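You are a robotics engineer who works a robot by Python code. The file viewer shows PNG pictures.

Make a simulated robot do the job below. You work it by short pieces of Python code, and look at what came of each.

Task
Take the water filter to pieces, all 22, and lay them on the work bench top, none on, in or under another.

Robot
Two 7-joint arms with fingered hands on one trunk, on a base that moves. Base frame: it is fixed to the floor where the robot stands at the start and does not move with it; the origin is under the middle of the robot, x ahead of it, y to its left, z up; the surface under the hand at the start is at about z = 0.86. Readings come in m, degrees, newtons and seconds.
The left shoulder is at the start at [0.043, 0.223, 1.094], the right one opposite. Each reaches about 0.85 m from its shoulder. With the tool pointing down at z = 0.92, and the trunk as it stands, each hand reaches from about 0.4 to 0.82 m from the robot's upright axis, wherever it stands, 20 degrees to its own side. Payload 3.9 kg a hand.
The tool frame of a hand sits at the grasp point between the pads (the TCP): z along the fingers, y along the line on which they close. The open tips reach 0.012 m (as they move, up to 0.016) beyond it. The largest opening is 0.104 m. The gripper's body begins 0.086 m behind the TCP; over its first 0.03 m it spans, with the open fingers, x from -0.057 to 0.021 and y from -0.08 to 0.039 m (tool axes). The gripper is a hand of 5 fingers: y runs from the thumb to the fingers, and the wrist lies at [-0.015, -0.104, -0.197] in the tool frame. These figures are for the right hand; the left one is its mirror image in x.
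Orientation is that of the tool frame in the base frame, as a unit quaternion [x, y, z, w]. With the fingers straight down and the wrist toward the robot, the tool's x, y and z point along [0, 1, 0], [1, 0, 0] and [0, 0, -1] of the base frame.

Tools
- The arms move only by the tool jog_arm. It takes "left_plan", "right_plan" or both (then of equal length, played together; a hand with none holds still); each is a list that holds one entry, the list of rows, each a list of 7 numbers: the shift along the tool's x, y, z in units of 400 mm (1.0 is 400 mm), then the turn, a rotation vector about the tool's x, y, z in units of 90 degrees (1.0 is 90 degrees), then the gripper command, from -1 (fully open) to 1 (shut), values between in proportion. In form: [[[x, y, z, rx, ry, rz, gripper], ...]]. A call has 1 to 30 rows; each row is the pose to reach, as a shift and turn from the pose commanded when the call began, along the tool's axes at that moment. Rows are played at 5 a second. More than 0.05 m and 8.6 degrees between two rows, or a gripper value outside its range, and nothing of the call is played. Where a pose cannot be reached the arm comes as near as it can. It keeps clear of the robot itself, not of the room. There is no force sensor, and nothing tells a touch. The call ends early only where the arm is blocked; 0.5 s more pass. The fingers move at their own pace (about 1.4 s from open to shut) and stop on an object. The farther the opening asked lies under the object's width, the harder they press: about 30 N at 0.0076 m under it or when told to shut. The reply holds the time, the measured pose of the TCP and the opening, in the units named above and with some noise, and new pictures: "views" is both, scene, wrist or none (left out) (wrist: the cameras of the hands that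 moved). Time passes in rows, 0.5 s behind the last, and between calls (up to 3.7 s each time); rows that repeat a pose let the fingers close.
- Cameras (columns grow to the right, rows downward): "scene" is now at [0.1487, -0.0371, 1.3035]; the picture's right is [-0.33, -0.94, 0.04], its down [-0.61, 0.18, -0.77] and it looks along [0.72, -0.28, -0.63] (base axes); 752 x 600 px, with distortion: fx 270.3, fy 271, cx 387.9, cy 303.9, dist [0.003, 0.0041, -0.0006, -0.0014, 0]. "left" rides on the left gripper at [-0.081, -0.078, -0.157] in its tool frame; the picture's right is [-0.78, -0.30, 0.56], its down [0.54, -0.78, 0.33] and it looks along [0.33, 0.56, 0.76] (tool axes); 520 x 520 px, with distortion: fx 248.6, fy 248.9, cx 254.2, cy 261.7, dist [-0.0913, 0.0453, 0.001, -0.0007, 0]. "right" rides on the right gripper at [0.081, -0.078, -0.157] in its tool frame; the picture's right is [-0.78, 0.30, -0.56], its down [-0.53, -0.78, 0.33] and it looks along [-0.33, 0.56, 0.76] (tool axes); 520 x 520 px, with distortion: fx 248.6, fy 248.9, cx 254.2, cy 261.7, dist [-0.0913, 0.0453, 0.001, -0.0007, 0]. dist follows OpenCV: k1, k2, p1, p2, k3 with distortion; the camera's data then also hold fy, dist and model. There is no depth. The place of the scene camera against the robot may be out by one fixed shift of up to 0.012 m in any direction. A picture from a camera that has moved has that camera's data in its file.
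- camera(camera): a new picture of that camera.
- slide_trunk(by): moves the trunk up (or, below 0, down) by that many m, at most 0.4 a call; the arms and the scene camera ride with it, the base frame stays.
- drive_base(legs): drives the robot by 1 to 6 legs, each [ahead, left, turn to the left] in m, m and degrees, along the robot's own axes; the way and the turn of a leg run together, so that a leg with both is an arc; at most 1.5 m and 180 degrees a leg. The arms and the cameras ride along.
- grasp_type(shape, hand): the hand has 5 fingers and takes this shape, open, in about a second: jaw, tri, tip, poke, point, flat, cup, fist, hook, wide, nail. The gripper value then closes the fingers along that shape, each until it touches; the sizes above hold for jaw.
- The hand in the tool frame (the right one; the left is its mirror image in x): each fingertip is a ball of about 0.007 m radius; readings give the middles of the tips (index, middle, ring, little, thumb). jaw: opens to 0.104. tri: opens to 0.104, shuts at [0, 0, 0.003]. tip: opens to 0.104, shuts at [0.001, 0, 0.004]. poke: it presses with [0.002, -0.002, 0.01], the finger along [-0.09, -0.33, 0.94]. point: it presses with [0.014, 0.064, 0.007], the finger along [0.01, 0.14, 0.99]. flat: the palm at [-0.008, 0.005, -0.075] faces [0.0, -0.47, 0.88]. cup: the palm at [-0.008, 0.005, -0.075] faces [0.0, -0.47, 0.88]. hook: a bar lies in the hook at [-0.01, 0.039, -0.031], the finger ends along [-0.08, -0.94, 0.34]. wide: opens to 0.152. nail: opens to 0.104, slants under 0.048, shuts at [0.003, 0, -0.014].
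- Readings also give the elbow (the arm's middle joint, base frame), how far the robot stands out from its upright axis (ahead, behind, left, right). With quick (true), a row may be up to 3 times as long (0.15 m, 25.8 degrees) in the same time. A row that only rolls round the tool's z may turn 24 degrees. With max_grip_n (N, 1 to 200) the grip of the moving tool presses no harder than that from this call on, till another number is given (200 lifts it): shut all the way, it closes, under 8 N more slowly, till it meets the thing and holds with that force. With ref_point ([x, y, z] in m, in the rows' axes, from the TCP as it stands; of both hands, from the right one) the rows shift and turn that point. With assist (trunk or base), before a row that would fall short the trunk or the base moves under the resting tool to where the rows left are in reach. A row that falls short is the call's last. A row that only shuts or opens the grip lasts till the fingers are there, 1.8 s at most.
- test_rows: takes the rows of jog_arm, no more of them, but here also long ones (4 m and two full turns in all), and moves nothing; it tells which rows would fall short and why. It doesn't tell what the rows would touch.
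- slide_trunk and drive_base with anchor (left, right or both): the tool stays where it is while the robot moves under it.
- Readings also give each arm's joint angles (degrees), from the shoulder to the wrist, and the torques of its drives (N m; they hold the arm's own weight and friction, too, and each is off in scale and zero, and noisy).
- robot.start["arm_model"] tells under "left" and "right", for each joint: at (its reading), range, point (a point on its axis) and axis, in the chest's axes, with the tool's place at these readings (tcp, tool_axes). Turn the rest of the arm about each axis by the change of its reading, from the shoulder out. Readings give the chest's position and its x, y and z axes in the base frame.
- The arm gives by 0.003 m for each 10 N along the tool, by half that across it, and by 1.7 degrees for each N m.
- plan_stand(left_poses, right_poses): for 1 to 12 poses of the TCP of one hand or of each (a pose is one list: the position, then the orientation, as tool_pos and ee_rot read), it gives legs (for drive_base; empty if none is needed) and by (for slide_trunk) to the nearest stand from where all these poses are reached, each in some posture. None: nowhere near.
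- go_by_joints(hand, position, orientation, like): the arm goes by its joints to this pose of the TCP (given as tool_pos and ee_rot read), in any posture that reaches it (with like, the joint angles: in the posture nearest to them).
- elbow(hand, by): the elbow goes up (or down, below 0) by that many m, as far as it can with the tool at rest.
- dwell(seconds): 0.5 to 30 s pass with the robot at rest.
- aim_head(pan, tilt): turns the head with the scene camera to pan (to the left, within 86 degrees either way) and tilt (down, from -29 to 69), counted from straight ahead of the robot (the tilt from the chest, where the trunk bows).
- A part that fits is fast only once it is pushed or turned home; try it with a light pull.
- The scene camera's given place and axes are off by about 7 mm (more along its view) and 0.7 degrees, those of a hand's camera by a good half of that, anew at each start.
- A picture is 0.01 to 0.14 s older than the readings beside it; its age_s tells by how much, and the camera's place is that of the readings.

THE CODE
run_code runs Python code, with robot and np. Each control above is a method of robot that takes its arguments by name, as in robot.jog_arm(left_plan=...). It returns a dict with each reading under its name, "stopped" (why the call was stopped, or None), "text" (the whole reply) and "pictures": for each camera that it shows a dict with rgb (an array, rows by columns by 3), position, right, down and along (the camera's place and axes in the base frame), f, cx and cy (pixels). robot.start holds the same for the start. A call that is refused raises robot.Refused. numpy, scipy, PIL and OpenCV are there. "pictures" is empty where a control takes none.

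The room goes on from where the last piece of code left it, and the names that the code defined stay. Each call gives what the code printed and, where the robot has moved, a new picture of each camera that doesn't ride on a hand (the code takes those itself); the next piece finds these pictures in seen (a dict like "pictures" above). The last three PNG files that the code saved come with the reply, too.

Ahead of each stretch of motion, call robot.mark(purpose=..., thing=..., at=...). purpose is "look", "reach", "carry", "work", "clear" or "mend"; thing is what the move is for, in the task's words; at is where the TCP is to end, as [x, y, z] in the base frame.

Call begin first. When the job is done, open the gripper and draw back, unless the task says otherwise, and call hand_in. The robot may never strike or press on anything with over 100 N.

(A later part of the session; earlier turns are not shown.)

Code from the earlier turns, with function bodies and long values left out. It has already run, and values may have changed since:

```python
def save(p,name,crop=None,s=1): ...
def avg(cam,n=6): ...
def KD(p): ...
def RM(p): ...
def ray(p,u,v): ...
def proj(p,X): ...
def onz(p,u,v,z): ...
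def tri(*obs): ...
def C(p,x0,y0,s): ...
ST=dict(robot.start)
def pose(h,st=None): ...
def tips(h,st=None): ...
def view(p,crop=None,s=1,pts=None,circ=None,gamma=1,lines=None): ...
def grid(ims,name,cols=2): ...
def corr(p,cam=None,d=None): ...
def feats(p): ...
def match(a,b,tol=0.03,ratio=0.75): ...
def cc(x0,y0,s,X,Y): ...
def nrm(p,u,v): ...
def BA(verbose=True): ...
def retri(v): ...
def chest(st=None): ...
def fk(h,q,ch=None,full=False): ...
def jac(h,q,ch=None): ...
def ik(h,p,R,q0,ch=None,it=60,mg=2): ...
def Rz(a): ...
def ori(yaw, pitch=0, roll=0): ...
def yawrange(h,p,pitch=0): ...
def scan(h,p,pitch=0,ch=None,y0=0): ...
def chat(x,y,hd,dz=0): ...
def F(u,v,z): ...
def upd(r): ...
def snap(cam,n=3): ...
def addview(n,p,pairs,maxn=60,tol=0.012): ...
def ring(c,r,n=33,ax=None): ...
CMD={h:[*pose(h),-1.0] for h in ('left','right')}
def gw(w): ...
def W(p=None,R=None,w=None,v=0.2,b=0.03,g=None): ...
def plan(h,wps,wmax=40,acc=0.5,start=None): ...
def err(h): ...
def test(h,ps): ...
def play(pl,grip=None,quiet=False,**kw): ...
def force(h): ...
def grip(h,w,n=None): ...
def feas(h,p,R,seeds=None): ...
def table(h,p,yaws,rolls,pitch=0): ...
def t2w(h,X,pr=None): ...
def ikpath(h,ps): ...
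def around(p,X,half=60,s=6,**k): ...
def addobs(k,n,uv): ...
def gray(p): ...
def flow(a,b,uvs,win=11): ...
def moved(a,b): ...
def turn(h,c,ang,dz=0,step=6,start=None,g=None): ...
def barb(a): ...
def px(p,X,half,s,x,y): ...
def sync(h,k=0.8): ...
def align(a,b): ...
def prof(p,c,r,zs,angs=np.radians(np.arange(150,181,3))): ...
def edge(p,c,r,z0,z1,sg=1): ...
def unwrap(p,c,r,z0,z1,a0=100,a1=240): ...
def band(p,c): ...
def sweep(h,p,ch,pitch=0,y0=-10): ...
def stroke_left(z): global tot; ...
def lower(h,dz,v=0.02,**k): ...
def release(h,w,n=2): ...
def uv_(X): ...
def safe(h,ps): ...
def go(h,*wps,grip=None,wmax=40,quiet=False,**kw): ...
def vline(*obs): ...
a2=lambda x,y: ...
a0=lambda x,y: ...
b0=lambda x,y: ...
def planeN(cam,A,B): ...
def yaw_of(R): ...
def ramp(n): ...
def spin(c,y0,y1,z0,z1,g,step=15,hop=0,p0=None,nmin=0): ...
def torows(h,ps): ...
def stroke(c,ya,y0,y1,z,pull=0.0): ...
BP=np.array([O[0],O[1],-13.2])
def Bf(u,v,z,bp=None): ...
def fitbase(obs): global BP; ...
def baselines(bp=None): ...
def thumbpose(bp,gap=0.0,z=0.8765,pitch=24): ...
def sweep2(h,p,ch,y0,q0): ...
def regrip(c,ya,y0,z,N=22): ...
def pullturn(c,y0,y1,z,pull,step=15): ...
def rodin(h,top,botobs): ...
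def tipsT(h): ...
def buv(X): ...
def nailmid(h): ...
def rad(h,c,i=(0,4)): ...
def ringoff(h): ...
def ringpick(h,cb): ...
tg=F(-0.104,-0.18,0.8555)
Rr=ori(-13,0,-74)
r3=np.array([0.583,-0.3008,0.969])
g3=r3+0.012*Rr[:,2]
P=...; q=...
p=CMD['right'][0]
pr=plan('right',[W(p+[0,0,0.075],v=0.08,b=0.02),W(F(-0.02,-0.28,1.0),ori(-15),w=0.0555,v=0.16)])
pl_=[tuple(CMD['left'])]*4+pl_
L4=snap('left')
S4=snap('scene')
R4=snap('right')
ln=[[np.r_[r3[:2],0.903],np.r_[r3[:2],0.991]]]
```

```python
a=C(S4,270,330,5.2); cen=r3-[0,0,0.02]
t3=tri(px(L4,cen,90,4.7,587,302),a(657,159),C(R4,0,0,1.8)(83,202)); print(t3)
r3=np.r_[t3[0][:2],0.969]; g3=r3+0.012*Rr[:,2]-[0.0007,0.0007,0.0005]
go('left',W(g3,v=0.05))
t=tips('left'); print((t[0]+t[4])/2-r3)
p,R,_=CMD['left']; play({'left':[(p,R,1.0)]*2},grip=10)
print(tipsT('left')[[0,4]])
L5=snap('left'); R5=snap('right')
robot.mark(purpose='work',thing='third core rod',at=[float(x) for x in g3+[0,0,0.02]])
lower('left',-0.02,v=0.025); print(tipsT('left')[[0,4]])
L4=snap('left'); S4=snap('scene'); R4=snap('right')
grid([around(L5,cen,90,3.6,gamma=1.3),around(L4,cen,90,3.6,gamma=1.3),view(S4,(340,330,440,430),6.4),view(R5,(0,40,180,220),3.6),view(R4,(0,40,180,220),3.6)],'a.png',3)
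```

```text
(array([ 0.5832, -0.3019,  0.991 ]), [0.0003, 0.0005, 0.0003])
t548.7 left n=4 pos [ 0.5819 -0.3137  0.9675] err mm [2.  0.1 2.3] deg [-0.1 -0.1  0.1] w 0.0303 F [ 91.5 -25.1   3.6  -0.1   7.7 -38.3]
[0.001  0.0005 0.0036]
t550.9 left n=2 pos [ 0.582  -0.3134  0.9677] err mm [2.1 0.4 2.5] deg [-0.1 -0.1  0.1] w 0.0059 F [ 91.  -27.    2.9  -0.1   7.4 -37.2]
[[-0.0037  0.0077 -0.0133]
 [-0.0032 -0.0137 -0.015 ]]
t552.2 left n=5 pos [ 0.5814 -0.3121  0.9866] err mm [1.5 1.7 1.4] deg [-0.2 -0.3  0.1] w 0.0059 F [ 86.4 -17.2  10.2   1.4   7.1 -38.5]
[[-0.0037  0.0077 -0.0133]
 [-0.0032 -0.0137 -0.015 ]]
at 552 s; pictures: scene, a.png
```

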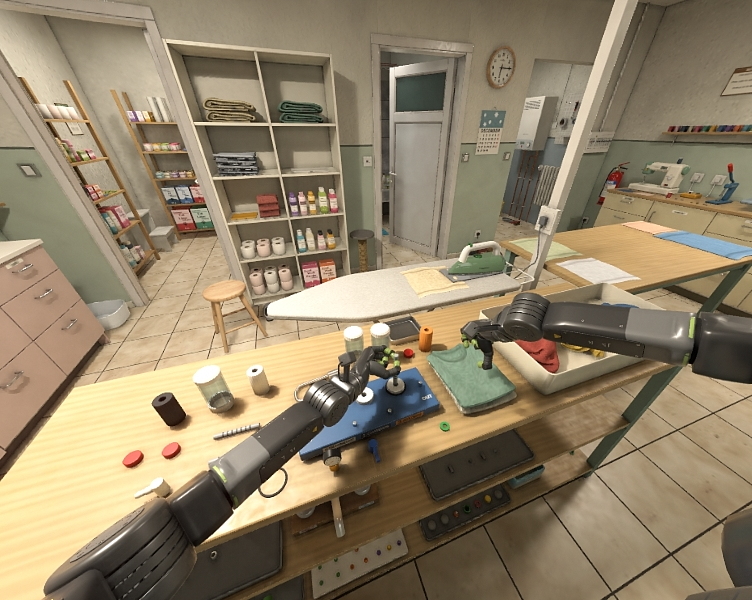

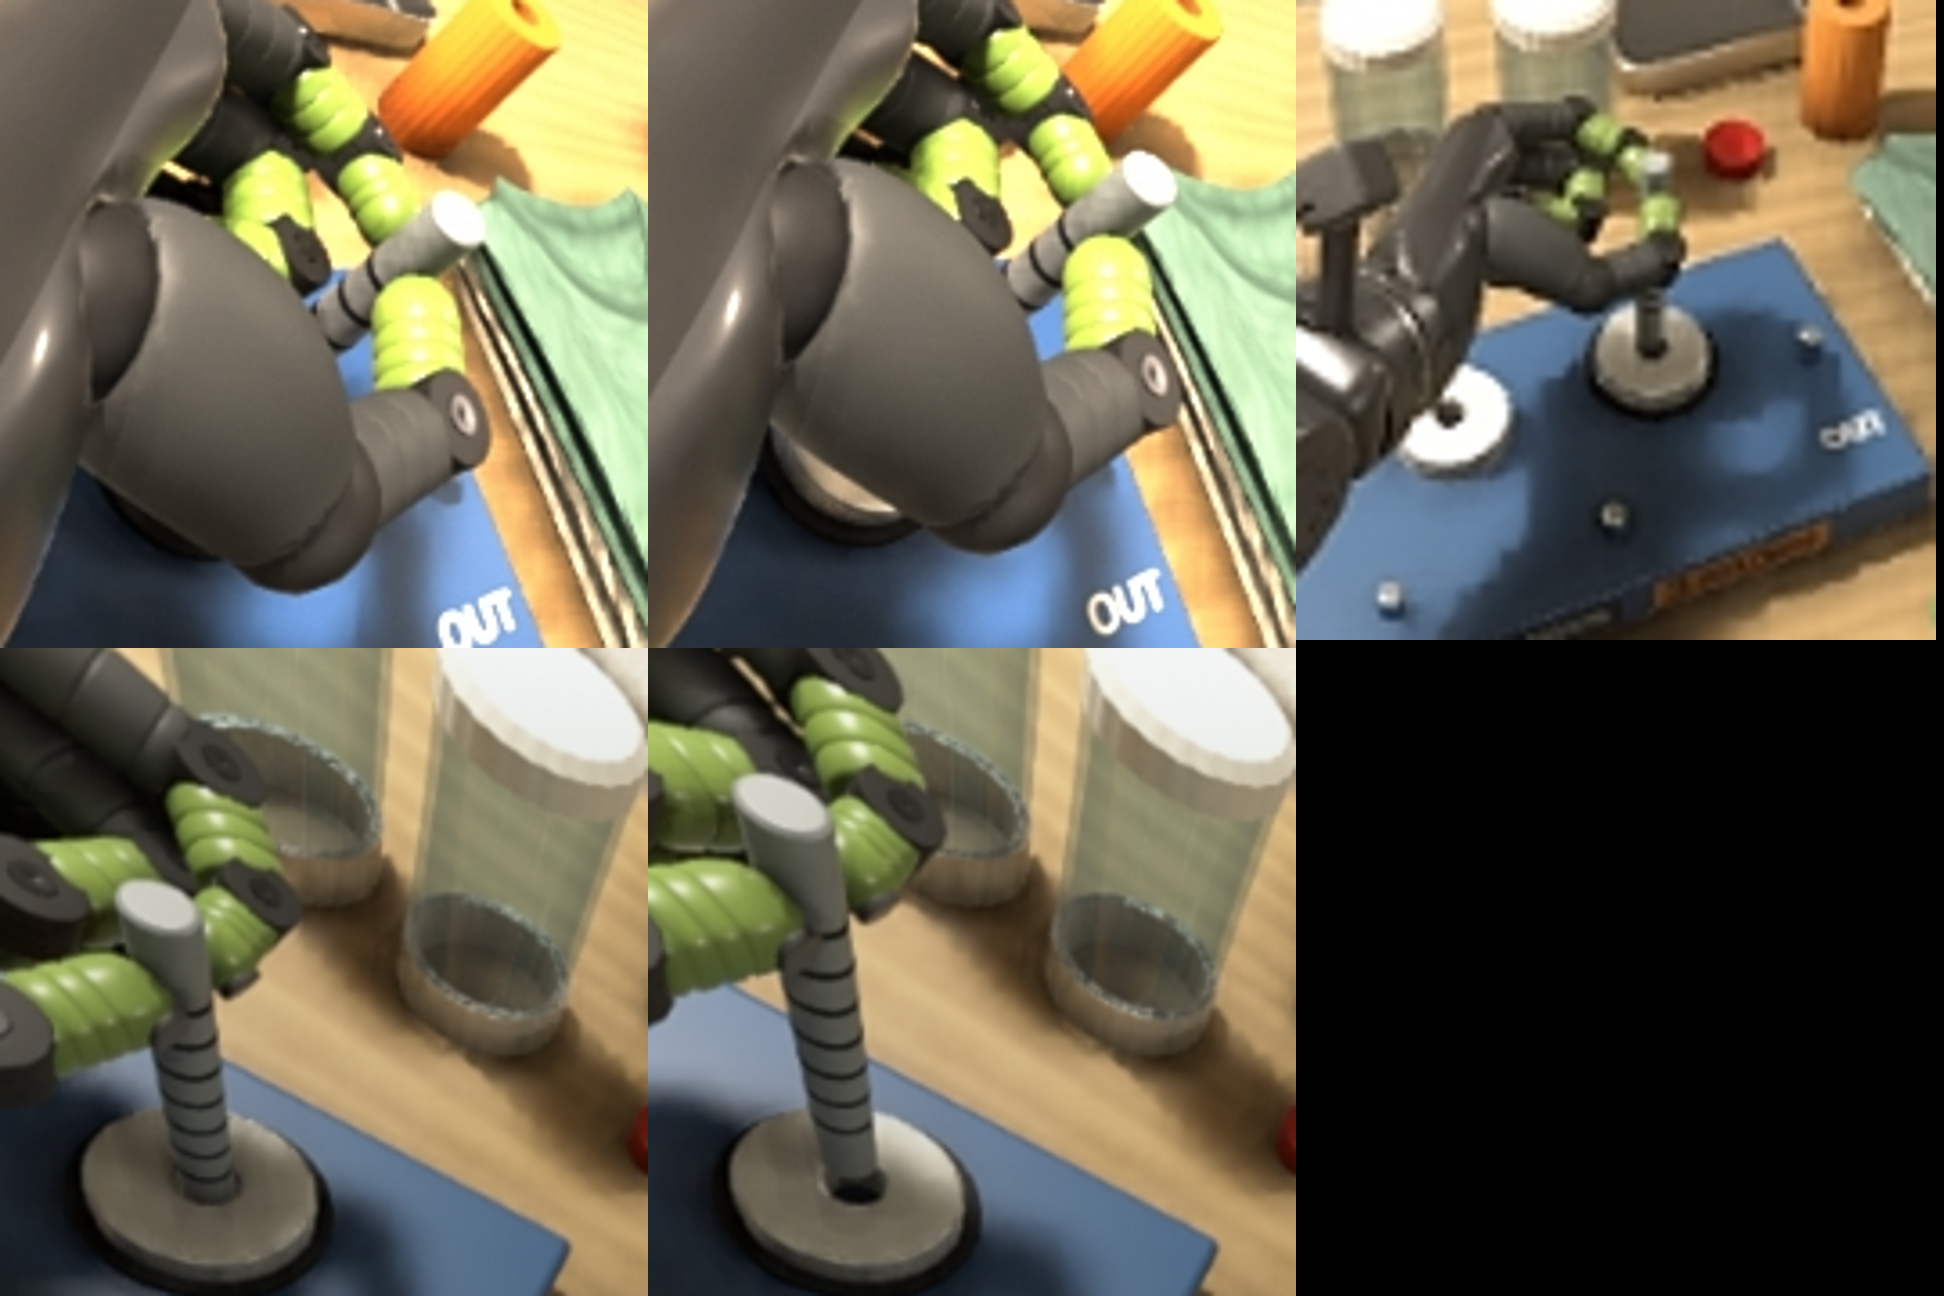

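```python
a=C(S4,340,330,6.4); b=C(R4,0,40,3.6)
top=tri(b(135,157),a(360,160),px(L4,cen,90,3.6,500,180)); bot=tri(b(202,520),a(352,338)); print(top,bot)
p,R=pose('left'); T_=R.T@(top[0]-p); B_=R.T@(bot[0]-p); d=(B_-T_)/np.linalg.norm(B_-T_); ang=np.degrees(np.arctan2(d[2],d[0])); print(T_,B_,d,ang,np.linalg.norm(B_-T_))
Rl=ori(-8,0,float(np.clip(ang,5,20))); tt=tipsT('left'); print((tt@Rl.T)[:,2],(Rl@T_)[2],(Rl@B_)[2])
zl=0.862+0.010-(tt@Rl.T)[[0,4],2].min(); print(zl)
tg=F(-0.055,0.56,zl)
p=CMD['left'][0]
ps=plan('left',[W(p+[0,0.012,0.04],v=0.08,b=0.02),W(F(0.0,0.2,1.03),ori(-12,0,-50),v=0.16,b=0.05),W(F(-0.045,0.50,0.96),ori(-8,0,-5),v=0.16,b=0.04),W(tg+[0,0,0.03],Rl,v=0.1,b=0.015),W(tg+[0,0,0.008],v=0.05)],wmax=35)
print(test('left',ps)[:200])
```

```text
(array([ 0.5825, -0.3007,  1.0104]), [0.0003, 0.0004, 0.0007]) (array([ 0.585 , -0.3007,  0.9052]), [0.0001, 0.0001])
[-0.0198 -0.0013 -0.0174] [0.0816 0.0006 0.0109] [0.963  0.0183 0.2687] 15.59077317615996 0.10528149164953227
[0.0118 0.0584 0.0702 0.0778 0.0136] 0.011460294681824523 0.011460294681824522
0.8601837914825367
every row is in reach
left fingertips at the last pose, as now bent (base frame): [[0.655, 0.342, 0.878], [0.644, 0.343, 0.924], [0.645, 0.358, 0.936], [0.645, 0.368, 0.943], [0.634, 0.345, 0.879]]
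at 552 s; pictures: scene
```

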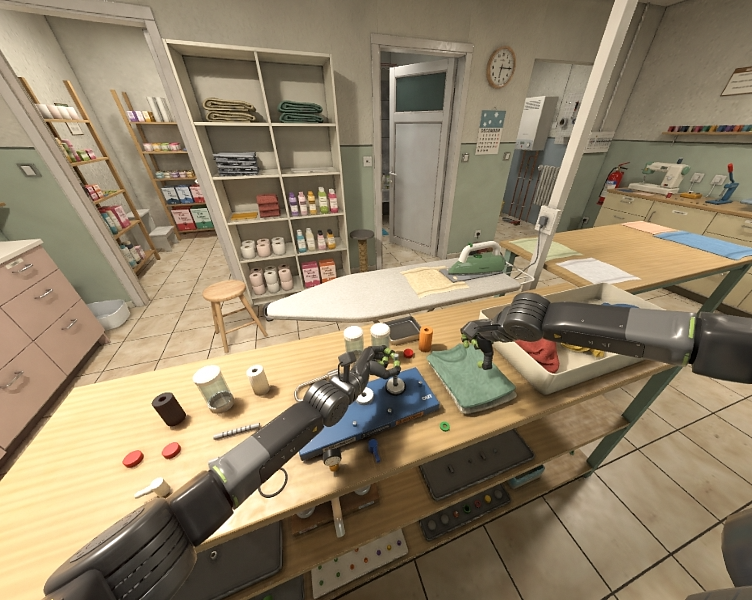

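```python
robot.mark(purpose='carry',thing='third core rod',at=[float(x) for x in tg])
play({'left':safe('left',ps)}); print(tips('left')[[0,4]],tipsT('left')[[0,4]])
L4=snap('left'); S4=snap('scene')
grid([around(L4,tg,100,4.2,gamma=2),view(S4,(20,400,240,580),4.5)],'a.png',2)
```

```text
t559.0 left n=28 pos [0.6491 0.3508 0.8654] err mm [-0.7  0.5 -2.8] deg [-0.3  0.2  0.2] w 0.0054 F [ 9.6  2.7 35.   0.2  6.4 -1. ]
[[0.6562 0.3402 0.8775]
 [0.6346 0.3457 0.8791]] [[-0.006   0.0084 -0.0142]
 [-0.0032 -0.0137 -0.015 ]]
at 559 s; pictures: scene, a.png
```

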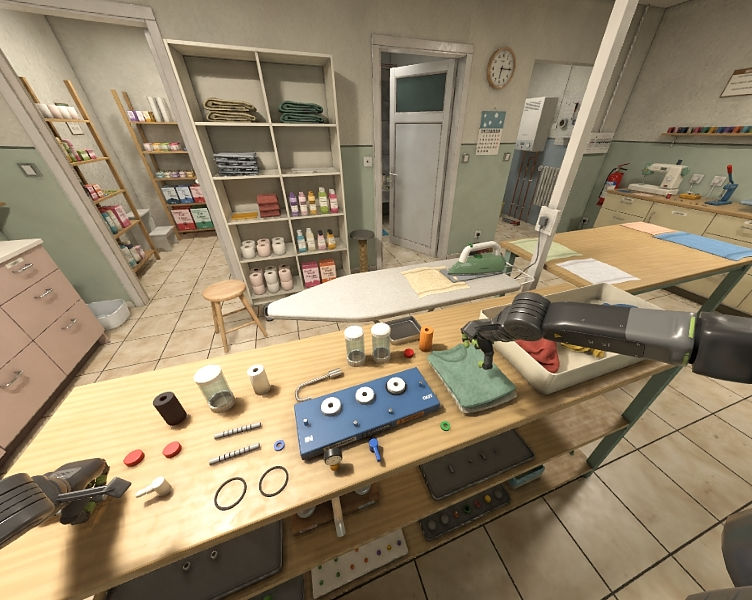

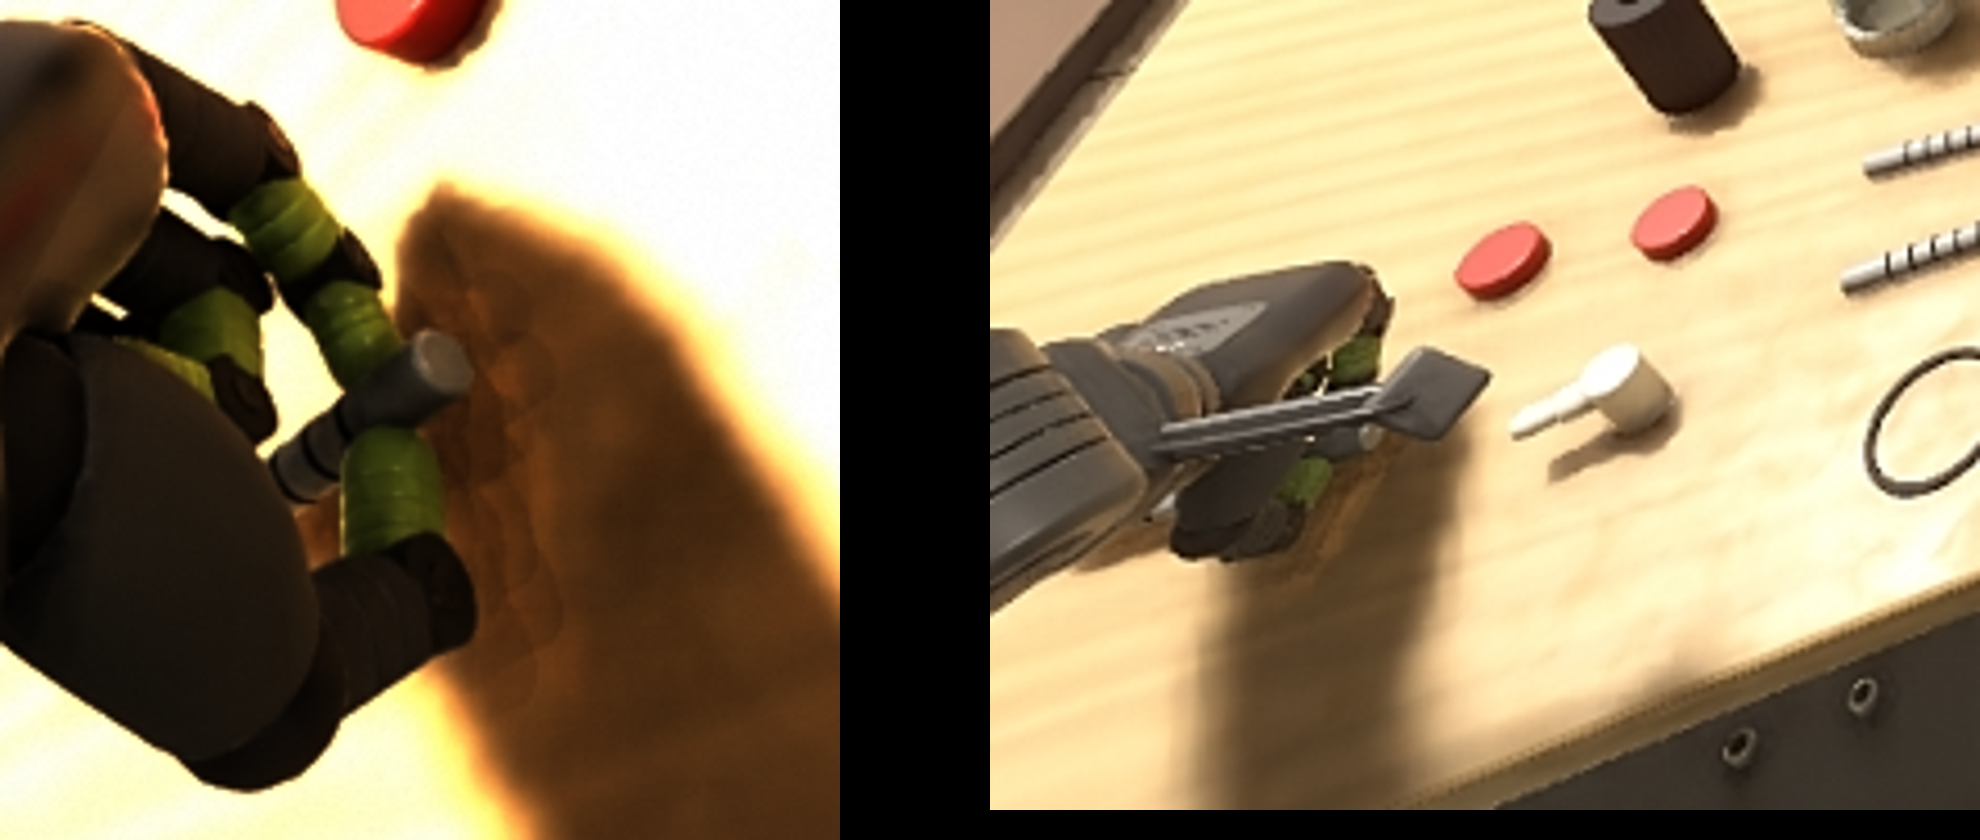

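```python
lower('left',0.0068,v=0.015); print(tips('left')[[0,4]])
robot.mark(purpose='clear',thing='third core rod',at=[float(x) for x in F(-0.12,0.50,1.02)])
p,R,_=CMD['left']
play({'left':[(p,R,gw(0.011)),(p,R,gw(0.016)),(p,R,gw(0.019)),(p,R,gw(0.019))]},quiet=True)
b3=np.array([0.5828,-0.3012,0.889])
pl_=plan('left',[W(p+[0,0,0.04],v=0.05,b=0.02),W(F(-0.10,0.52,1.03),ori(0),v=0.16,g=-1.0)])
pr=plan('right',[W(b3+[0,-0.01,0.07],ori(-13),v=0.16,b=0.025),W(b3+[0,0,0.02],v=0.08)])
robot.mark(purpose='reach',thing='third O-ring',at=[float(x) for x in b3])
safe('left',pl_); safe('right',pr)
play({'left':pl_,'right':pr})
print(tipsT('right')[[0,4]])
L4=snap('left'); S4=snap('scene'); R4=snap('right')
lb=[ring(np.r_[b3[:2],0.9025],0.0245),ring(np.r_[b3[:2],0.9025],0.0065)]
grid([around(R4,b3,80,5.2,lines=lb),view(S4,(20,400,240,580),4.5)],'a.png',2)
```

```text
t559.9 left n=3 pos [0.6488 0.3502 0.859 ] err mm [-1.  -0.1 -2.4] deg [-0.3  0.2  0.2] w 0.0054 F [ 9.5  4.  34.3 -0.2  6.3 -1.3]
[[0.6559 0.3396 0.8711]
 [0.6343 0.3451 0.8727]]
t565.0 left n=10 pos [0.5958 0.3229 1.0274] err mm [-1.1  1.3 -2.6] deg [-0.5  0.   0.3] w 0.1036 F [ 1.7  1.6 27.8  0.8  2.5 -0. ]
t565.0 right n=10 pos [ 0.5821 -0.301   0.9078] err mm [-0.7  0.2 -1.2] deg [ 0.1  0.1 -0.1] w 0.0551 F [-8.2 -3.6 46.5 -0.2  3.3  1. ]
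[[-0.0003  0.0357 -0.0085]
 [-0.0004 -0.0365 -0.0083]]
at 565 s; pictures: scene, a.png
```

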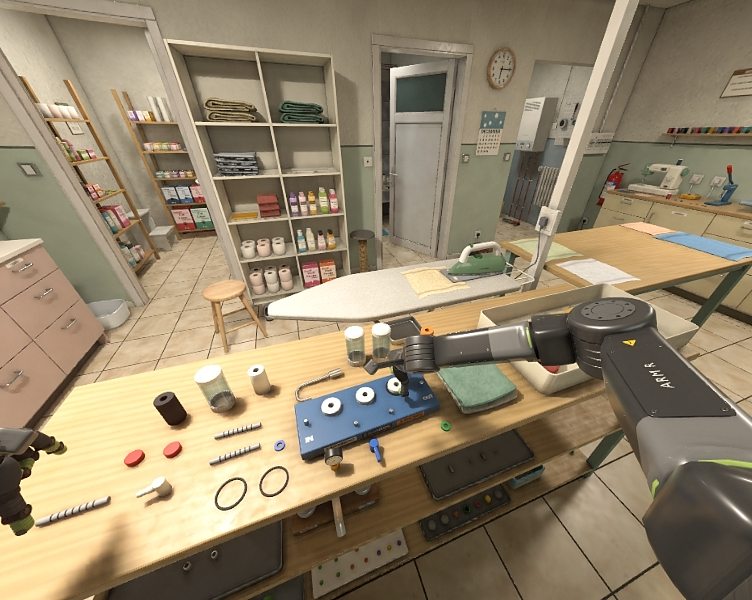

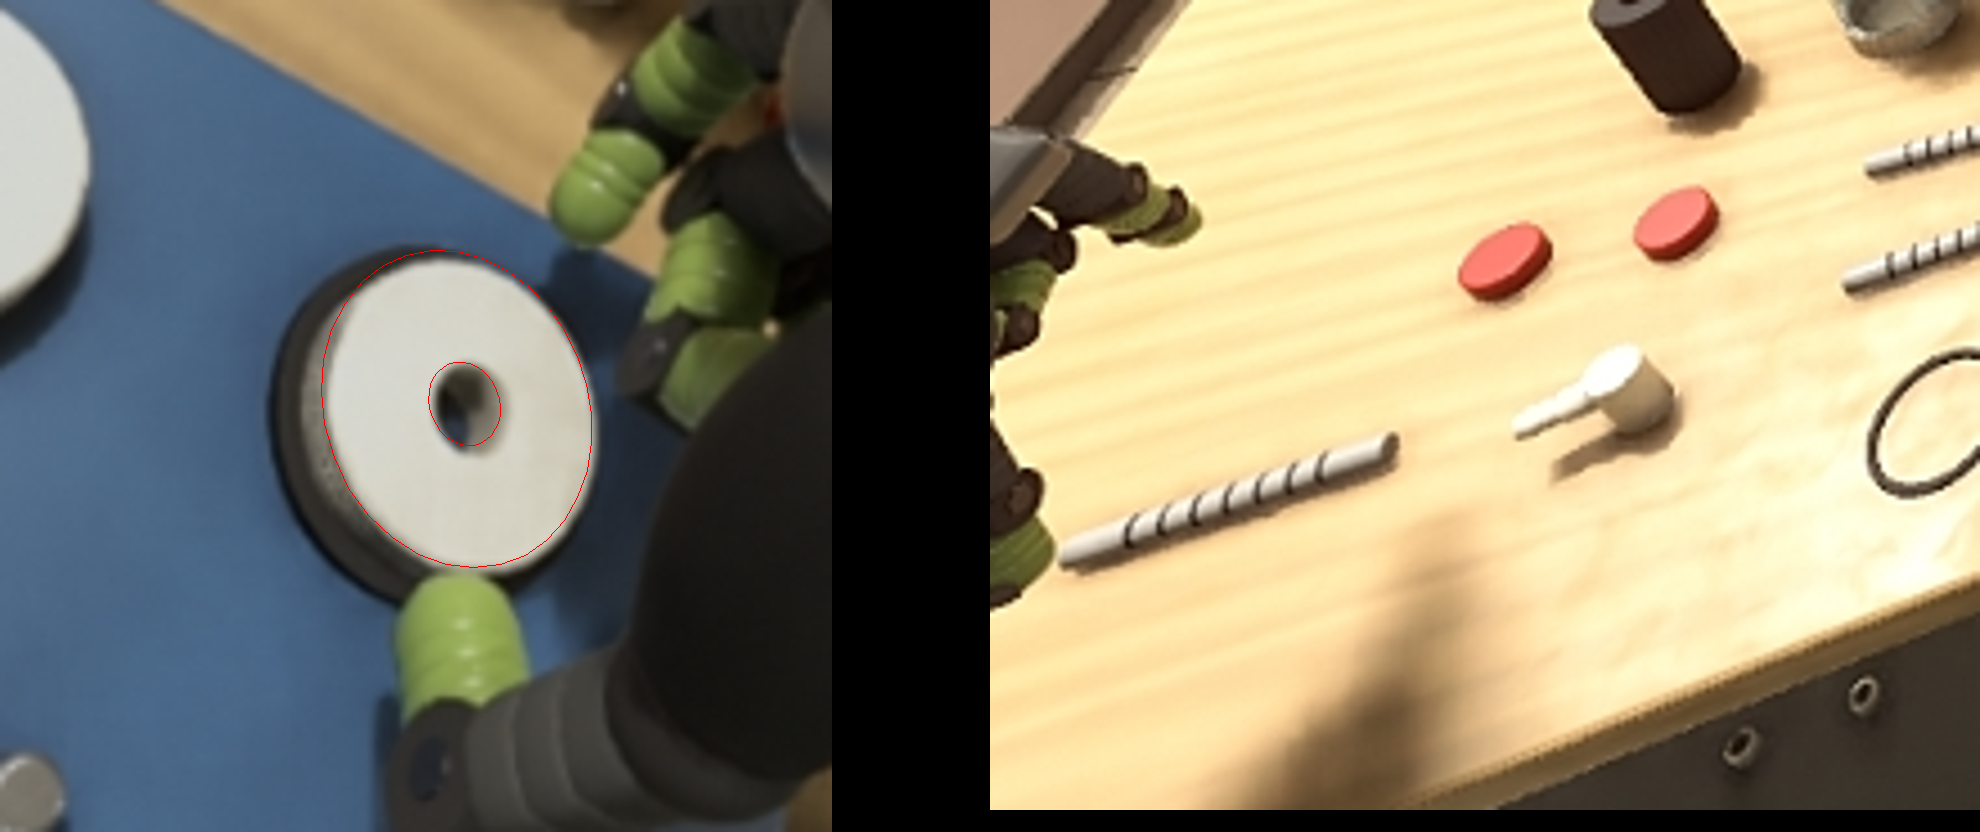

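```python
cb=onz(*px(R4,b3,80,5.2,469,409),0.9025); print(cb)
ringpick('right',cb)
R6=snap('right')
robot.mark(purpose='work',thing='third O-ring',at=[float(x) for x in CMD['right'][0]+[0,0,0.028]])
lower('right',-0.028,v=0.014); print(rad('right',cb))
R7=snap('right')
grid([around(R6,b3,70,6,gamma=0.9),around(R7,b3,70,6,gamma=0.9)],'a.png',2)
a=C(S4,0,0,1)
for nm,uv in dict(lever=(374,447),washer=(446,426)).items(): print(nm,uv_(onz(S4,*uv,0.865)))
print(uv_(Bf(-0.088,-0.09,0)))
```

```text
[ 0.5821 -0.302   0.9025]
t566.4 right n=5 pos [ 0.5848 -0.3005  0.8897] err mm [1.5 1.4 4.2] deg [ 0.2 -0.  -0.1] w 0.0548 F [-2.4 -2.7 36.6 -0.2  4.3  1.1]
(array([0.8982, 0.9003]), array([0.038 , 0.0342]))
t567.7 right n=4 pos [ 0.584  -0.302   0.8863] err mm [ 0.7 -0.1  1.8] deg [ 0.1 -0.2 -0.2] w 0.0504 F [-4.  -2.5 37.4 -0.2  3.6  1. ]
(array([0.8983, 0.8989]), array([0.0352, 0.0307]))
t570.3 right n=11 pos [ 0.582  -0.3031  0.9116] err mm [-1.3 -1.2 -0.9] deg [ 0.2 -0.1 -0.2] w 0.0505 F [-6.1 -3.7 45.7 -0.1  3.8  1.1]
(array([0.9235, 0.9243]), array([0.0335, 0.0324]))
lever [-0.105  0.006  0.865]
washer [-0.104 -0.18   0.865]
[-0.061 -0.097  0.   ]
at 570 s; pictures: scene, a.png
```

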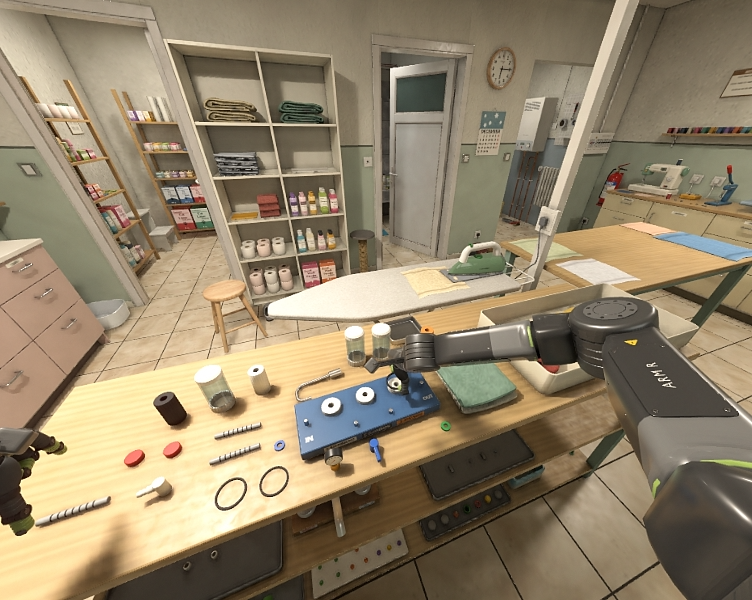

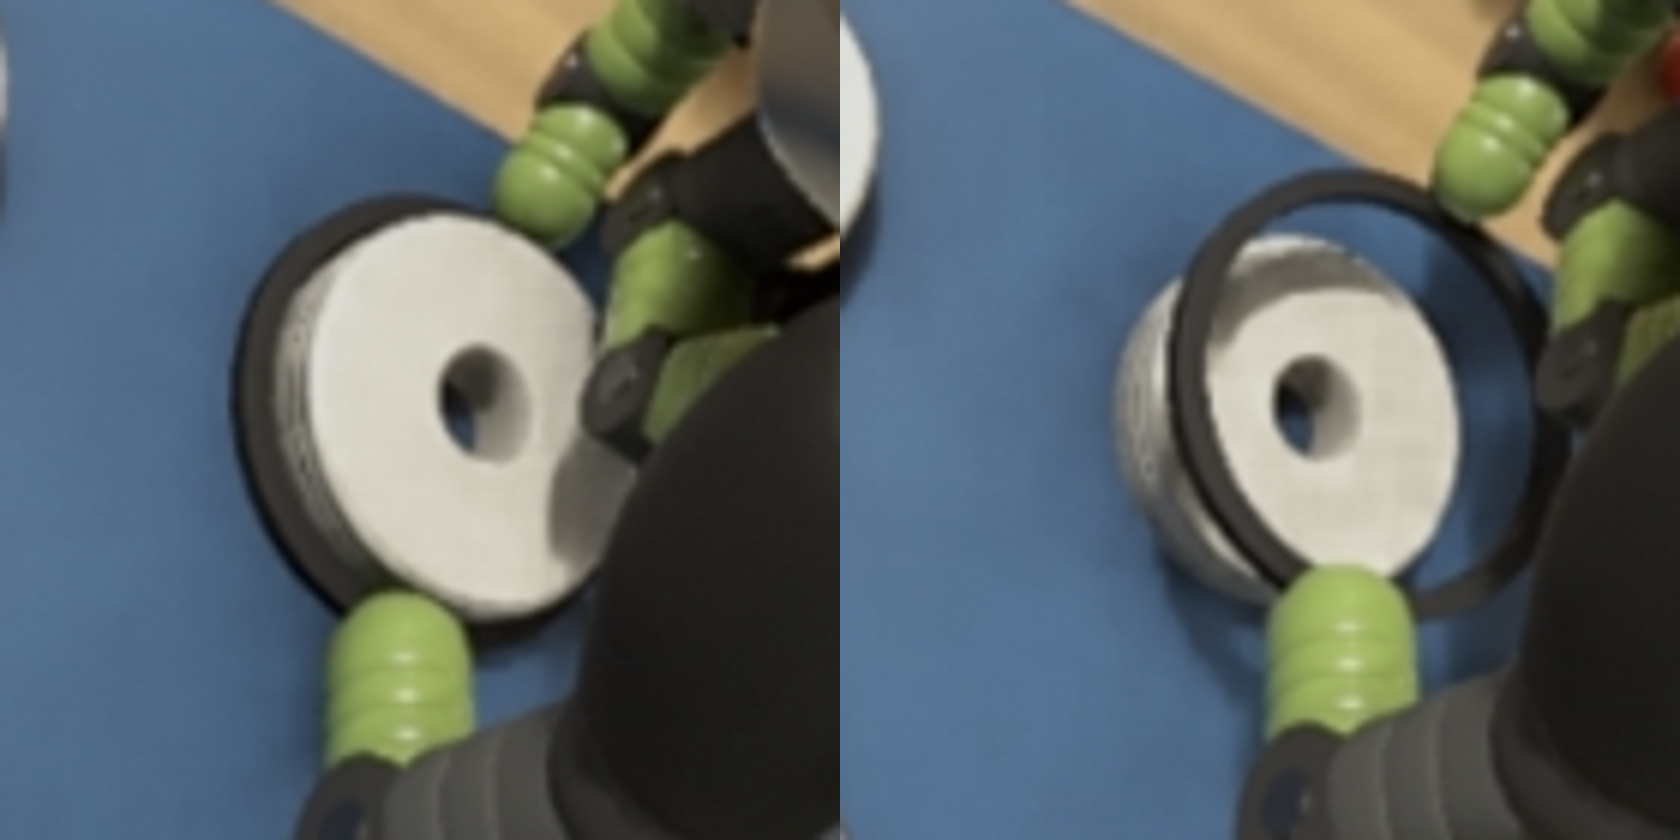

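```python
tg=F(-0.105,-0.101,0.8595)
robot.mark(purpose='carry',thing='third O-ring',at=[float(x) for x in tg])
p=CMD['right'][0]
go('right',W(p+[-0.004,0,0.016],v=0.05,b=0.008),W(F(-0.08,-0.10,0.93),ori(-70),v=0.08,b=0.02),W(tg+[0,0,0.045],ori(-98),v=0.07,b=0.01),W(tg+[0,0,0.010],v=0.05,b=0.003),W(tg,v=0.02),wmax=35)
print(tips('right')[[0,4]])
R4=snap('right'); S4=snap('scene')
grid([around(R4,tg+[0,0,0.006],100,4.2),view(S4,(320,350,500,490),5.2)],'a.png',2)
```

```text
t574.8 right n=20 pos [ 0.4512 -0.2819  0.8595] err mm [ 1. -0.  0.] deg [0.  0.1 0.2] w 0.0505 F [-3.2 -9.5 44.9  4.2 -0.8  1.7]
[[ 0.4481 -0.3136  0.8711]
 [ 0.4559 -0.2497  0.8722]]
at 575 s; pictures: scene, a.png
```

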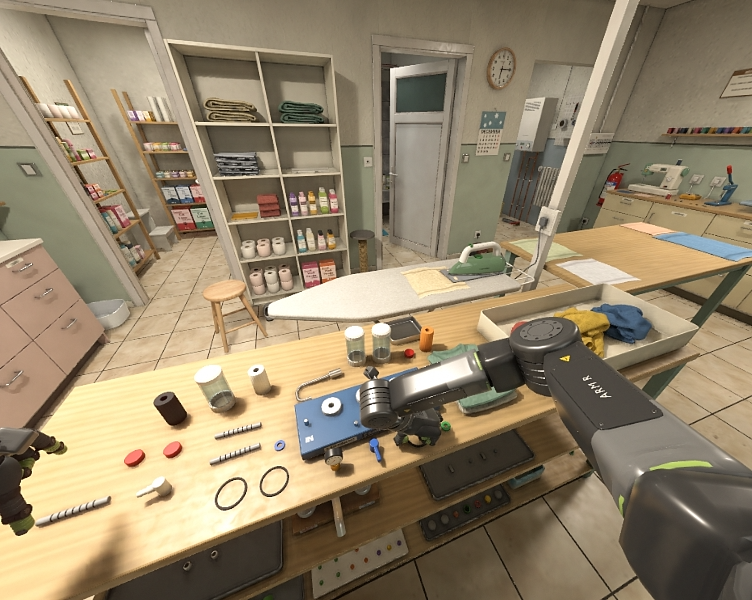

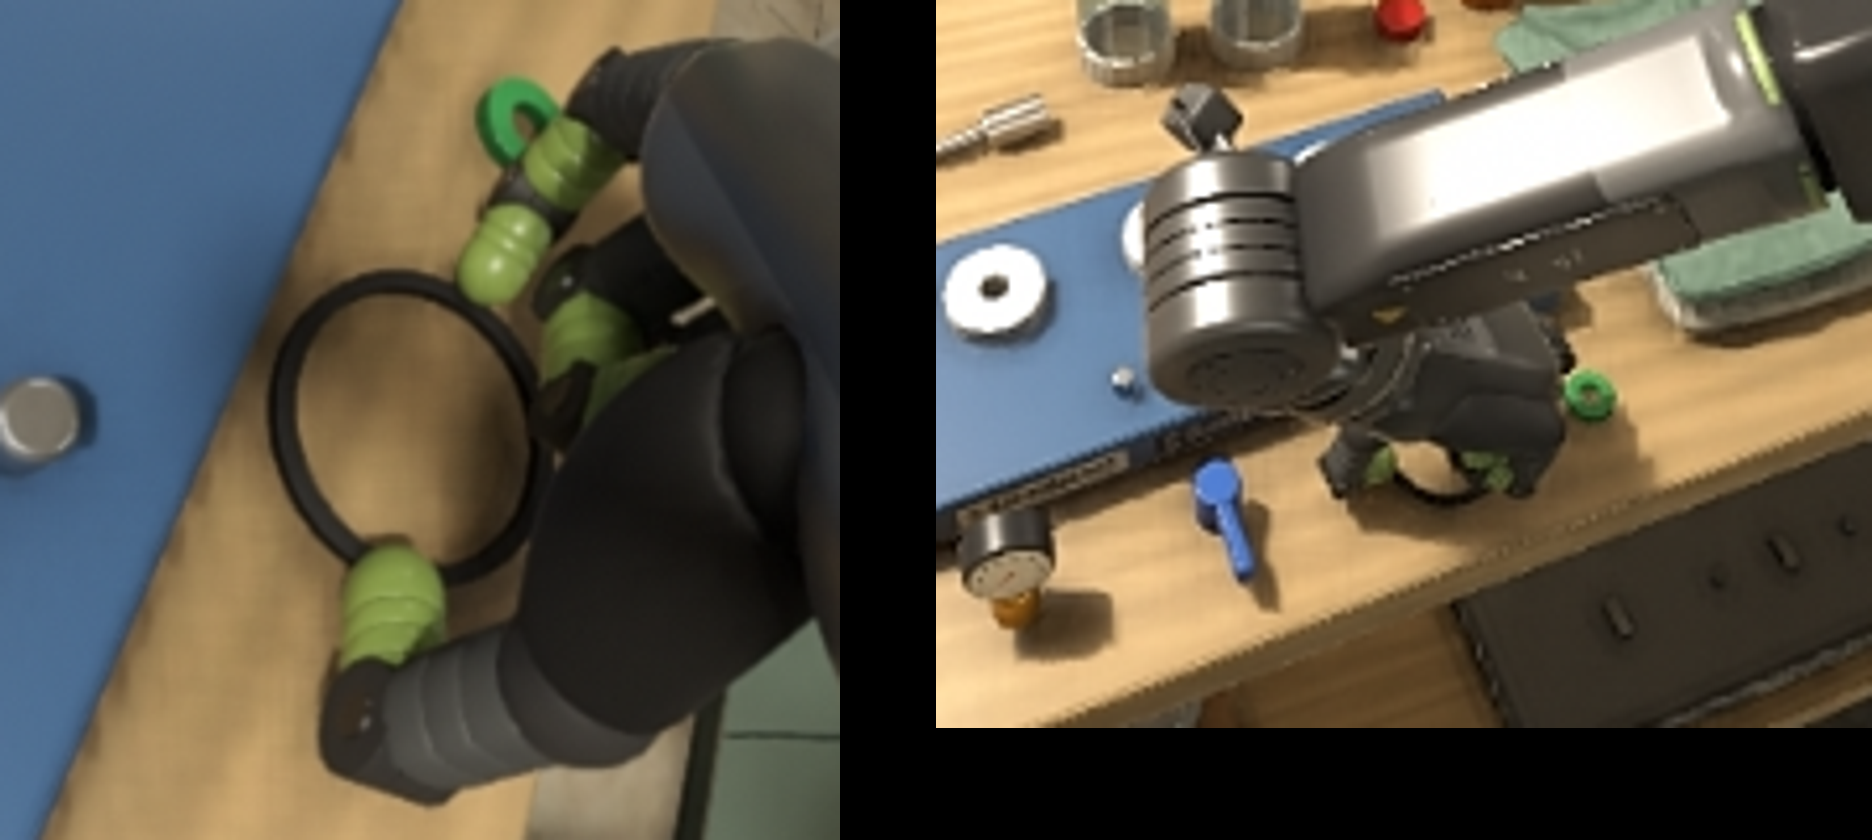

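```python
robot.mark(purpose='clear',thing='third O-ring',at=[float(x) for x in F(-0.10,-0.24,1.06)])
p,R,_=CMD['right']
play({'right':[(p+[0,0,0.001],R,gw(0.055)),(p+[0,0,0.004],R,gw(0.059)),(p+[0,0,0.007],R,gw(0.060))]},quiet=True,grip=10)
p=CMD['right'][0]
go('right',W(p+[0,0,0.06],v=0.08,b=0.025),W(F(-0.10,-0.24,1.06),ori(-5),g=-1.0,v=0.16))
R4=snap('right'); S4=snap('scene'); L4=snap('left')
view(S4,(20,290,500,550),4).save('a.png')
grid([view(L4,None,1.9,gamma=1.6),view(R4,None,1.9)],'b.png',2)
```

```text
t579.6 right n=16 pos [ 0.4221 -0.4196  1.0586] err mm [-1.2 -1.3 -1.4] deg [-0.2 -0.3  0.1] w 0.0956 F [ 6.6  6.5 29.3 -1.6  3.6 -0.7]
at 580 s; pictures: scene, a.png, b.png
```

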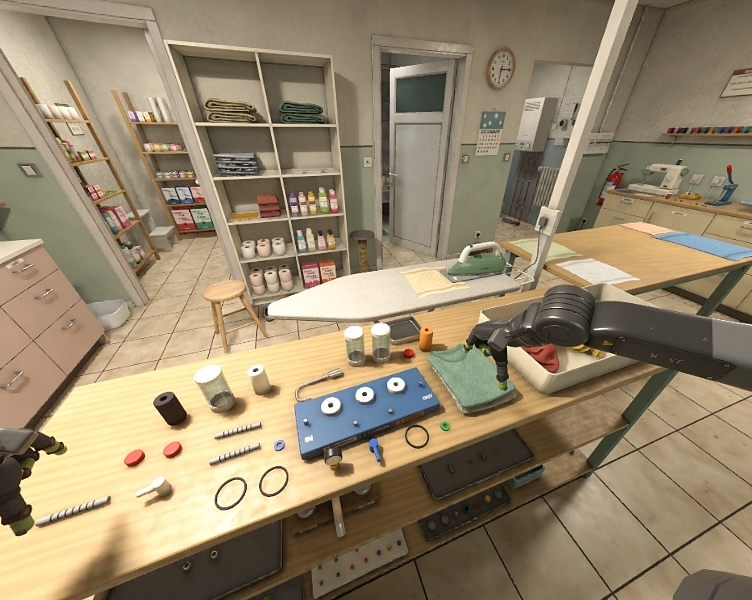

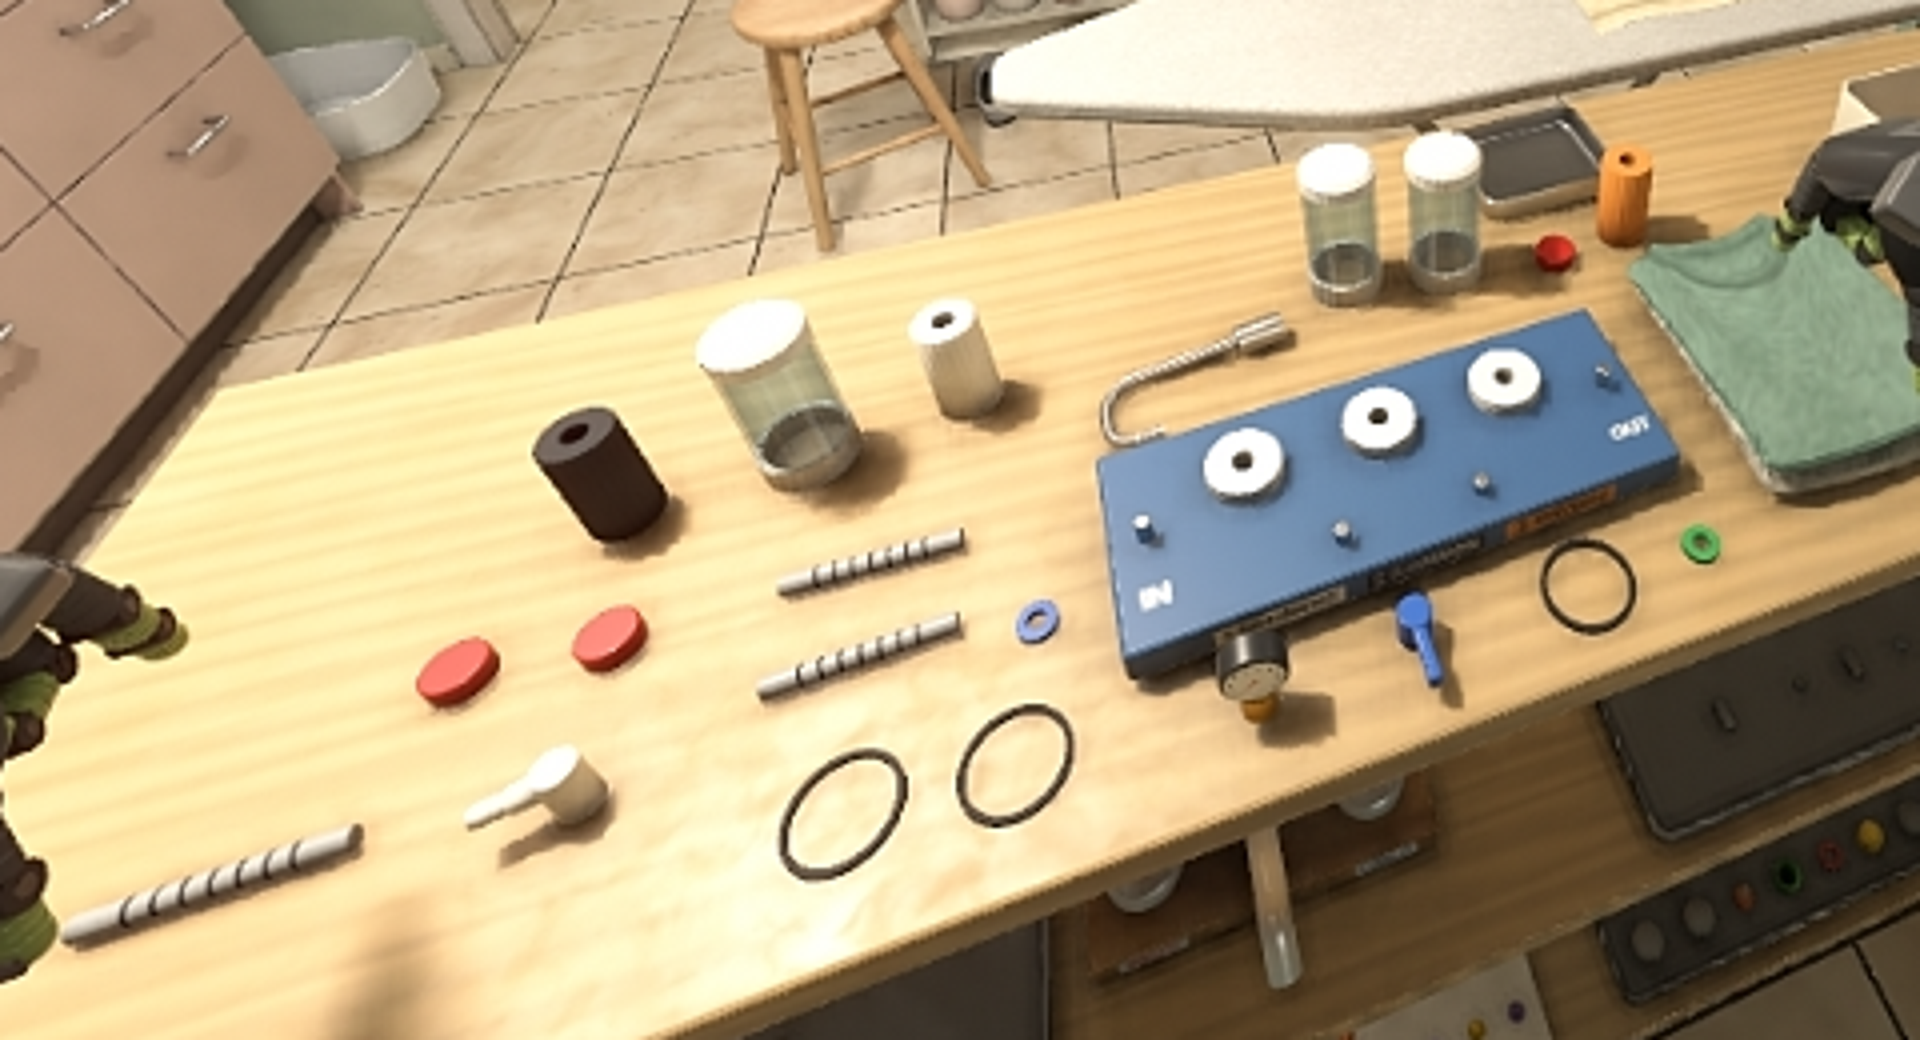

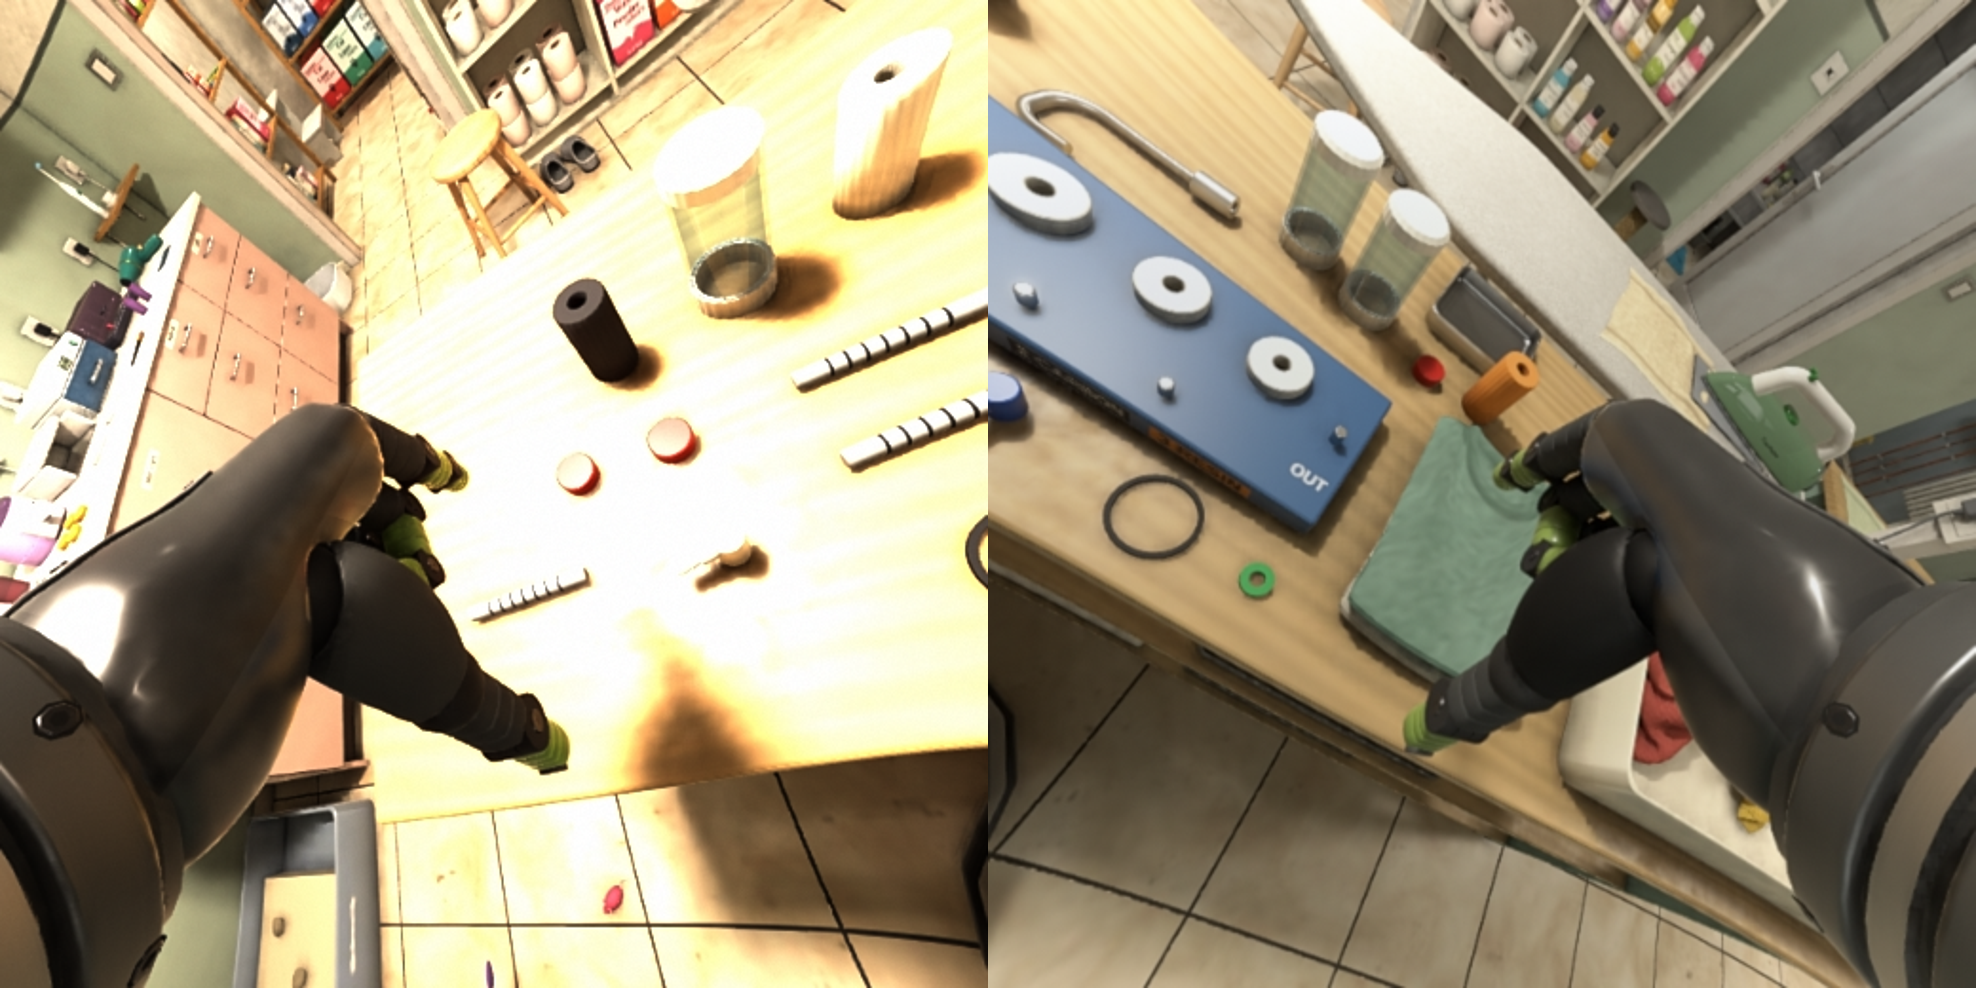

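```python
X=F(0.08,0.14,0.866)
be=[Bf(0.049,v,0.861) for v in np.linspace(0.175,0.05,8)]; te=[Bf(0.049,v,0.888) for v in np.linspace(0.175,0.05,8)]
grid([around(S4,X,30,14,lines=[be,te]),view(R4,(0,20,150,140),6,lines=[be,te])],'a.png',2)
a=C(S4,20,290,4)
for nm,xy in dict(tip=(1162,433),hook=(1125,441)).items():
    P=onz(*a(*xy),0.866); print(nm,'gap to base',(buv(P)[0]-0.049-0.004).round(3))
print(ST['left_width'],ST['right_width'],pose('left')[0],pose('right')[0],'base shift',np.linalg.norm(BP[:2]-[0.5755,-0.2075]).round(3),'turn',(BP[2]+13.2).round(1))
```

```text
tip gap to base 0.015
hook gap to base 0.017
0.1036 0.0956 [0.5933 0.3218 1.0286] [ 0.4221 -0.4196  1.0586] base shift 0.019 turn 5.0
at 580 s; pictures: a.png
```

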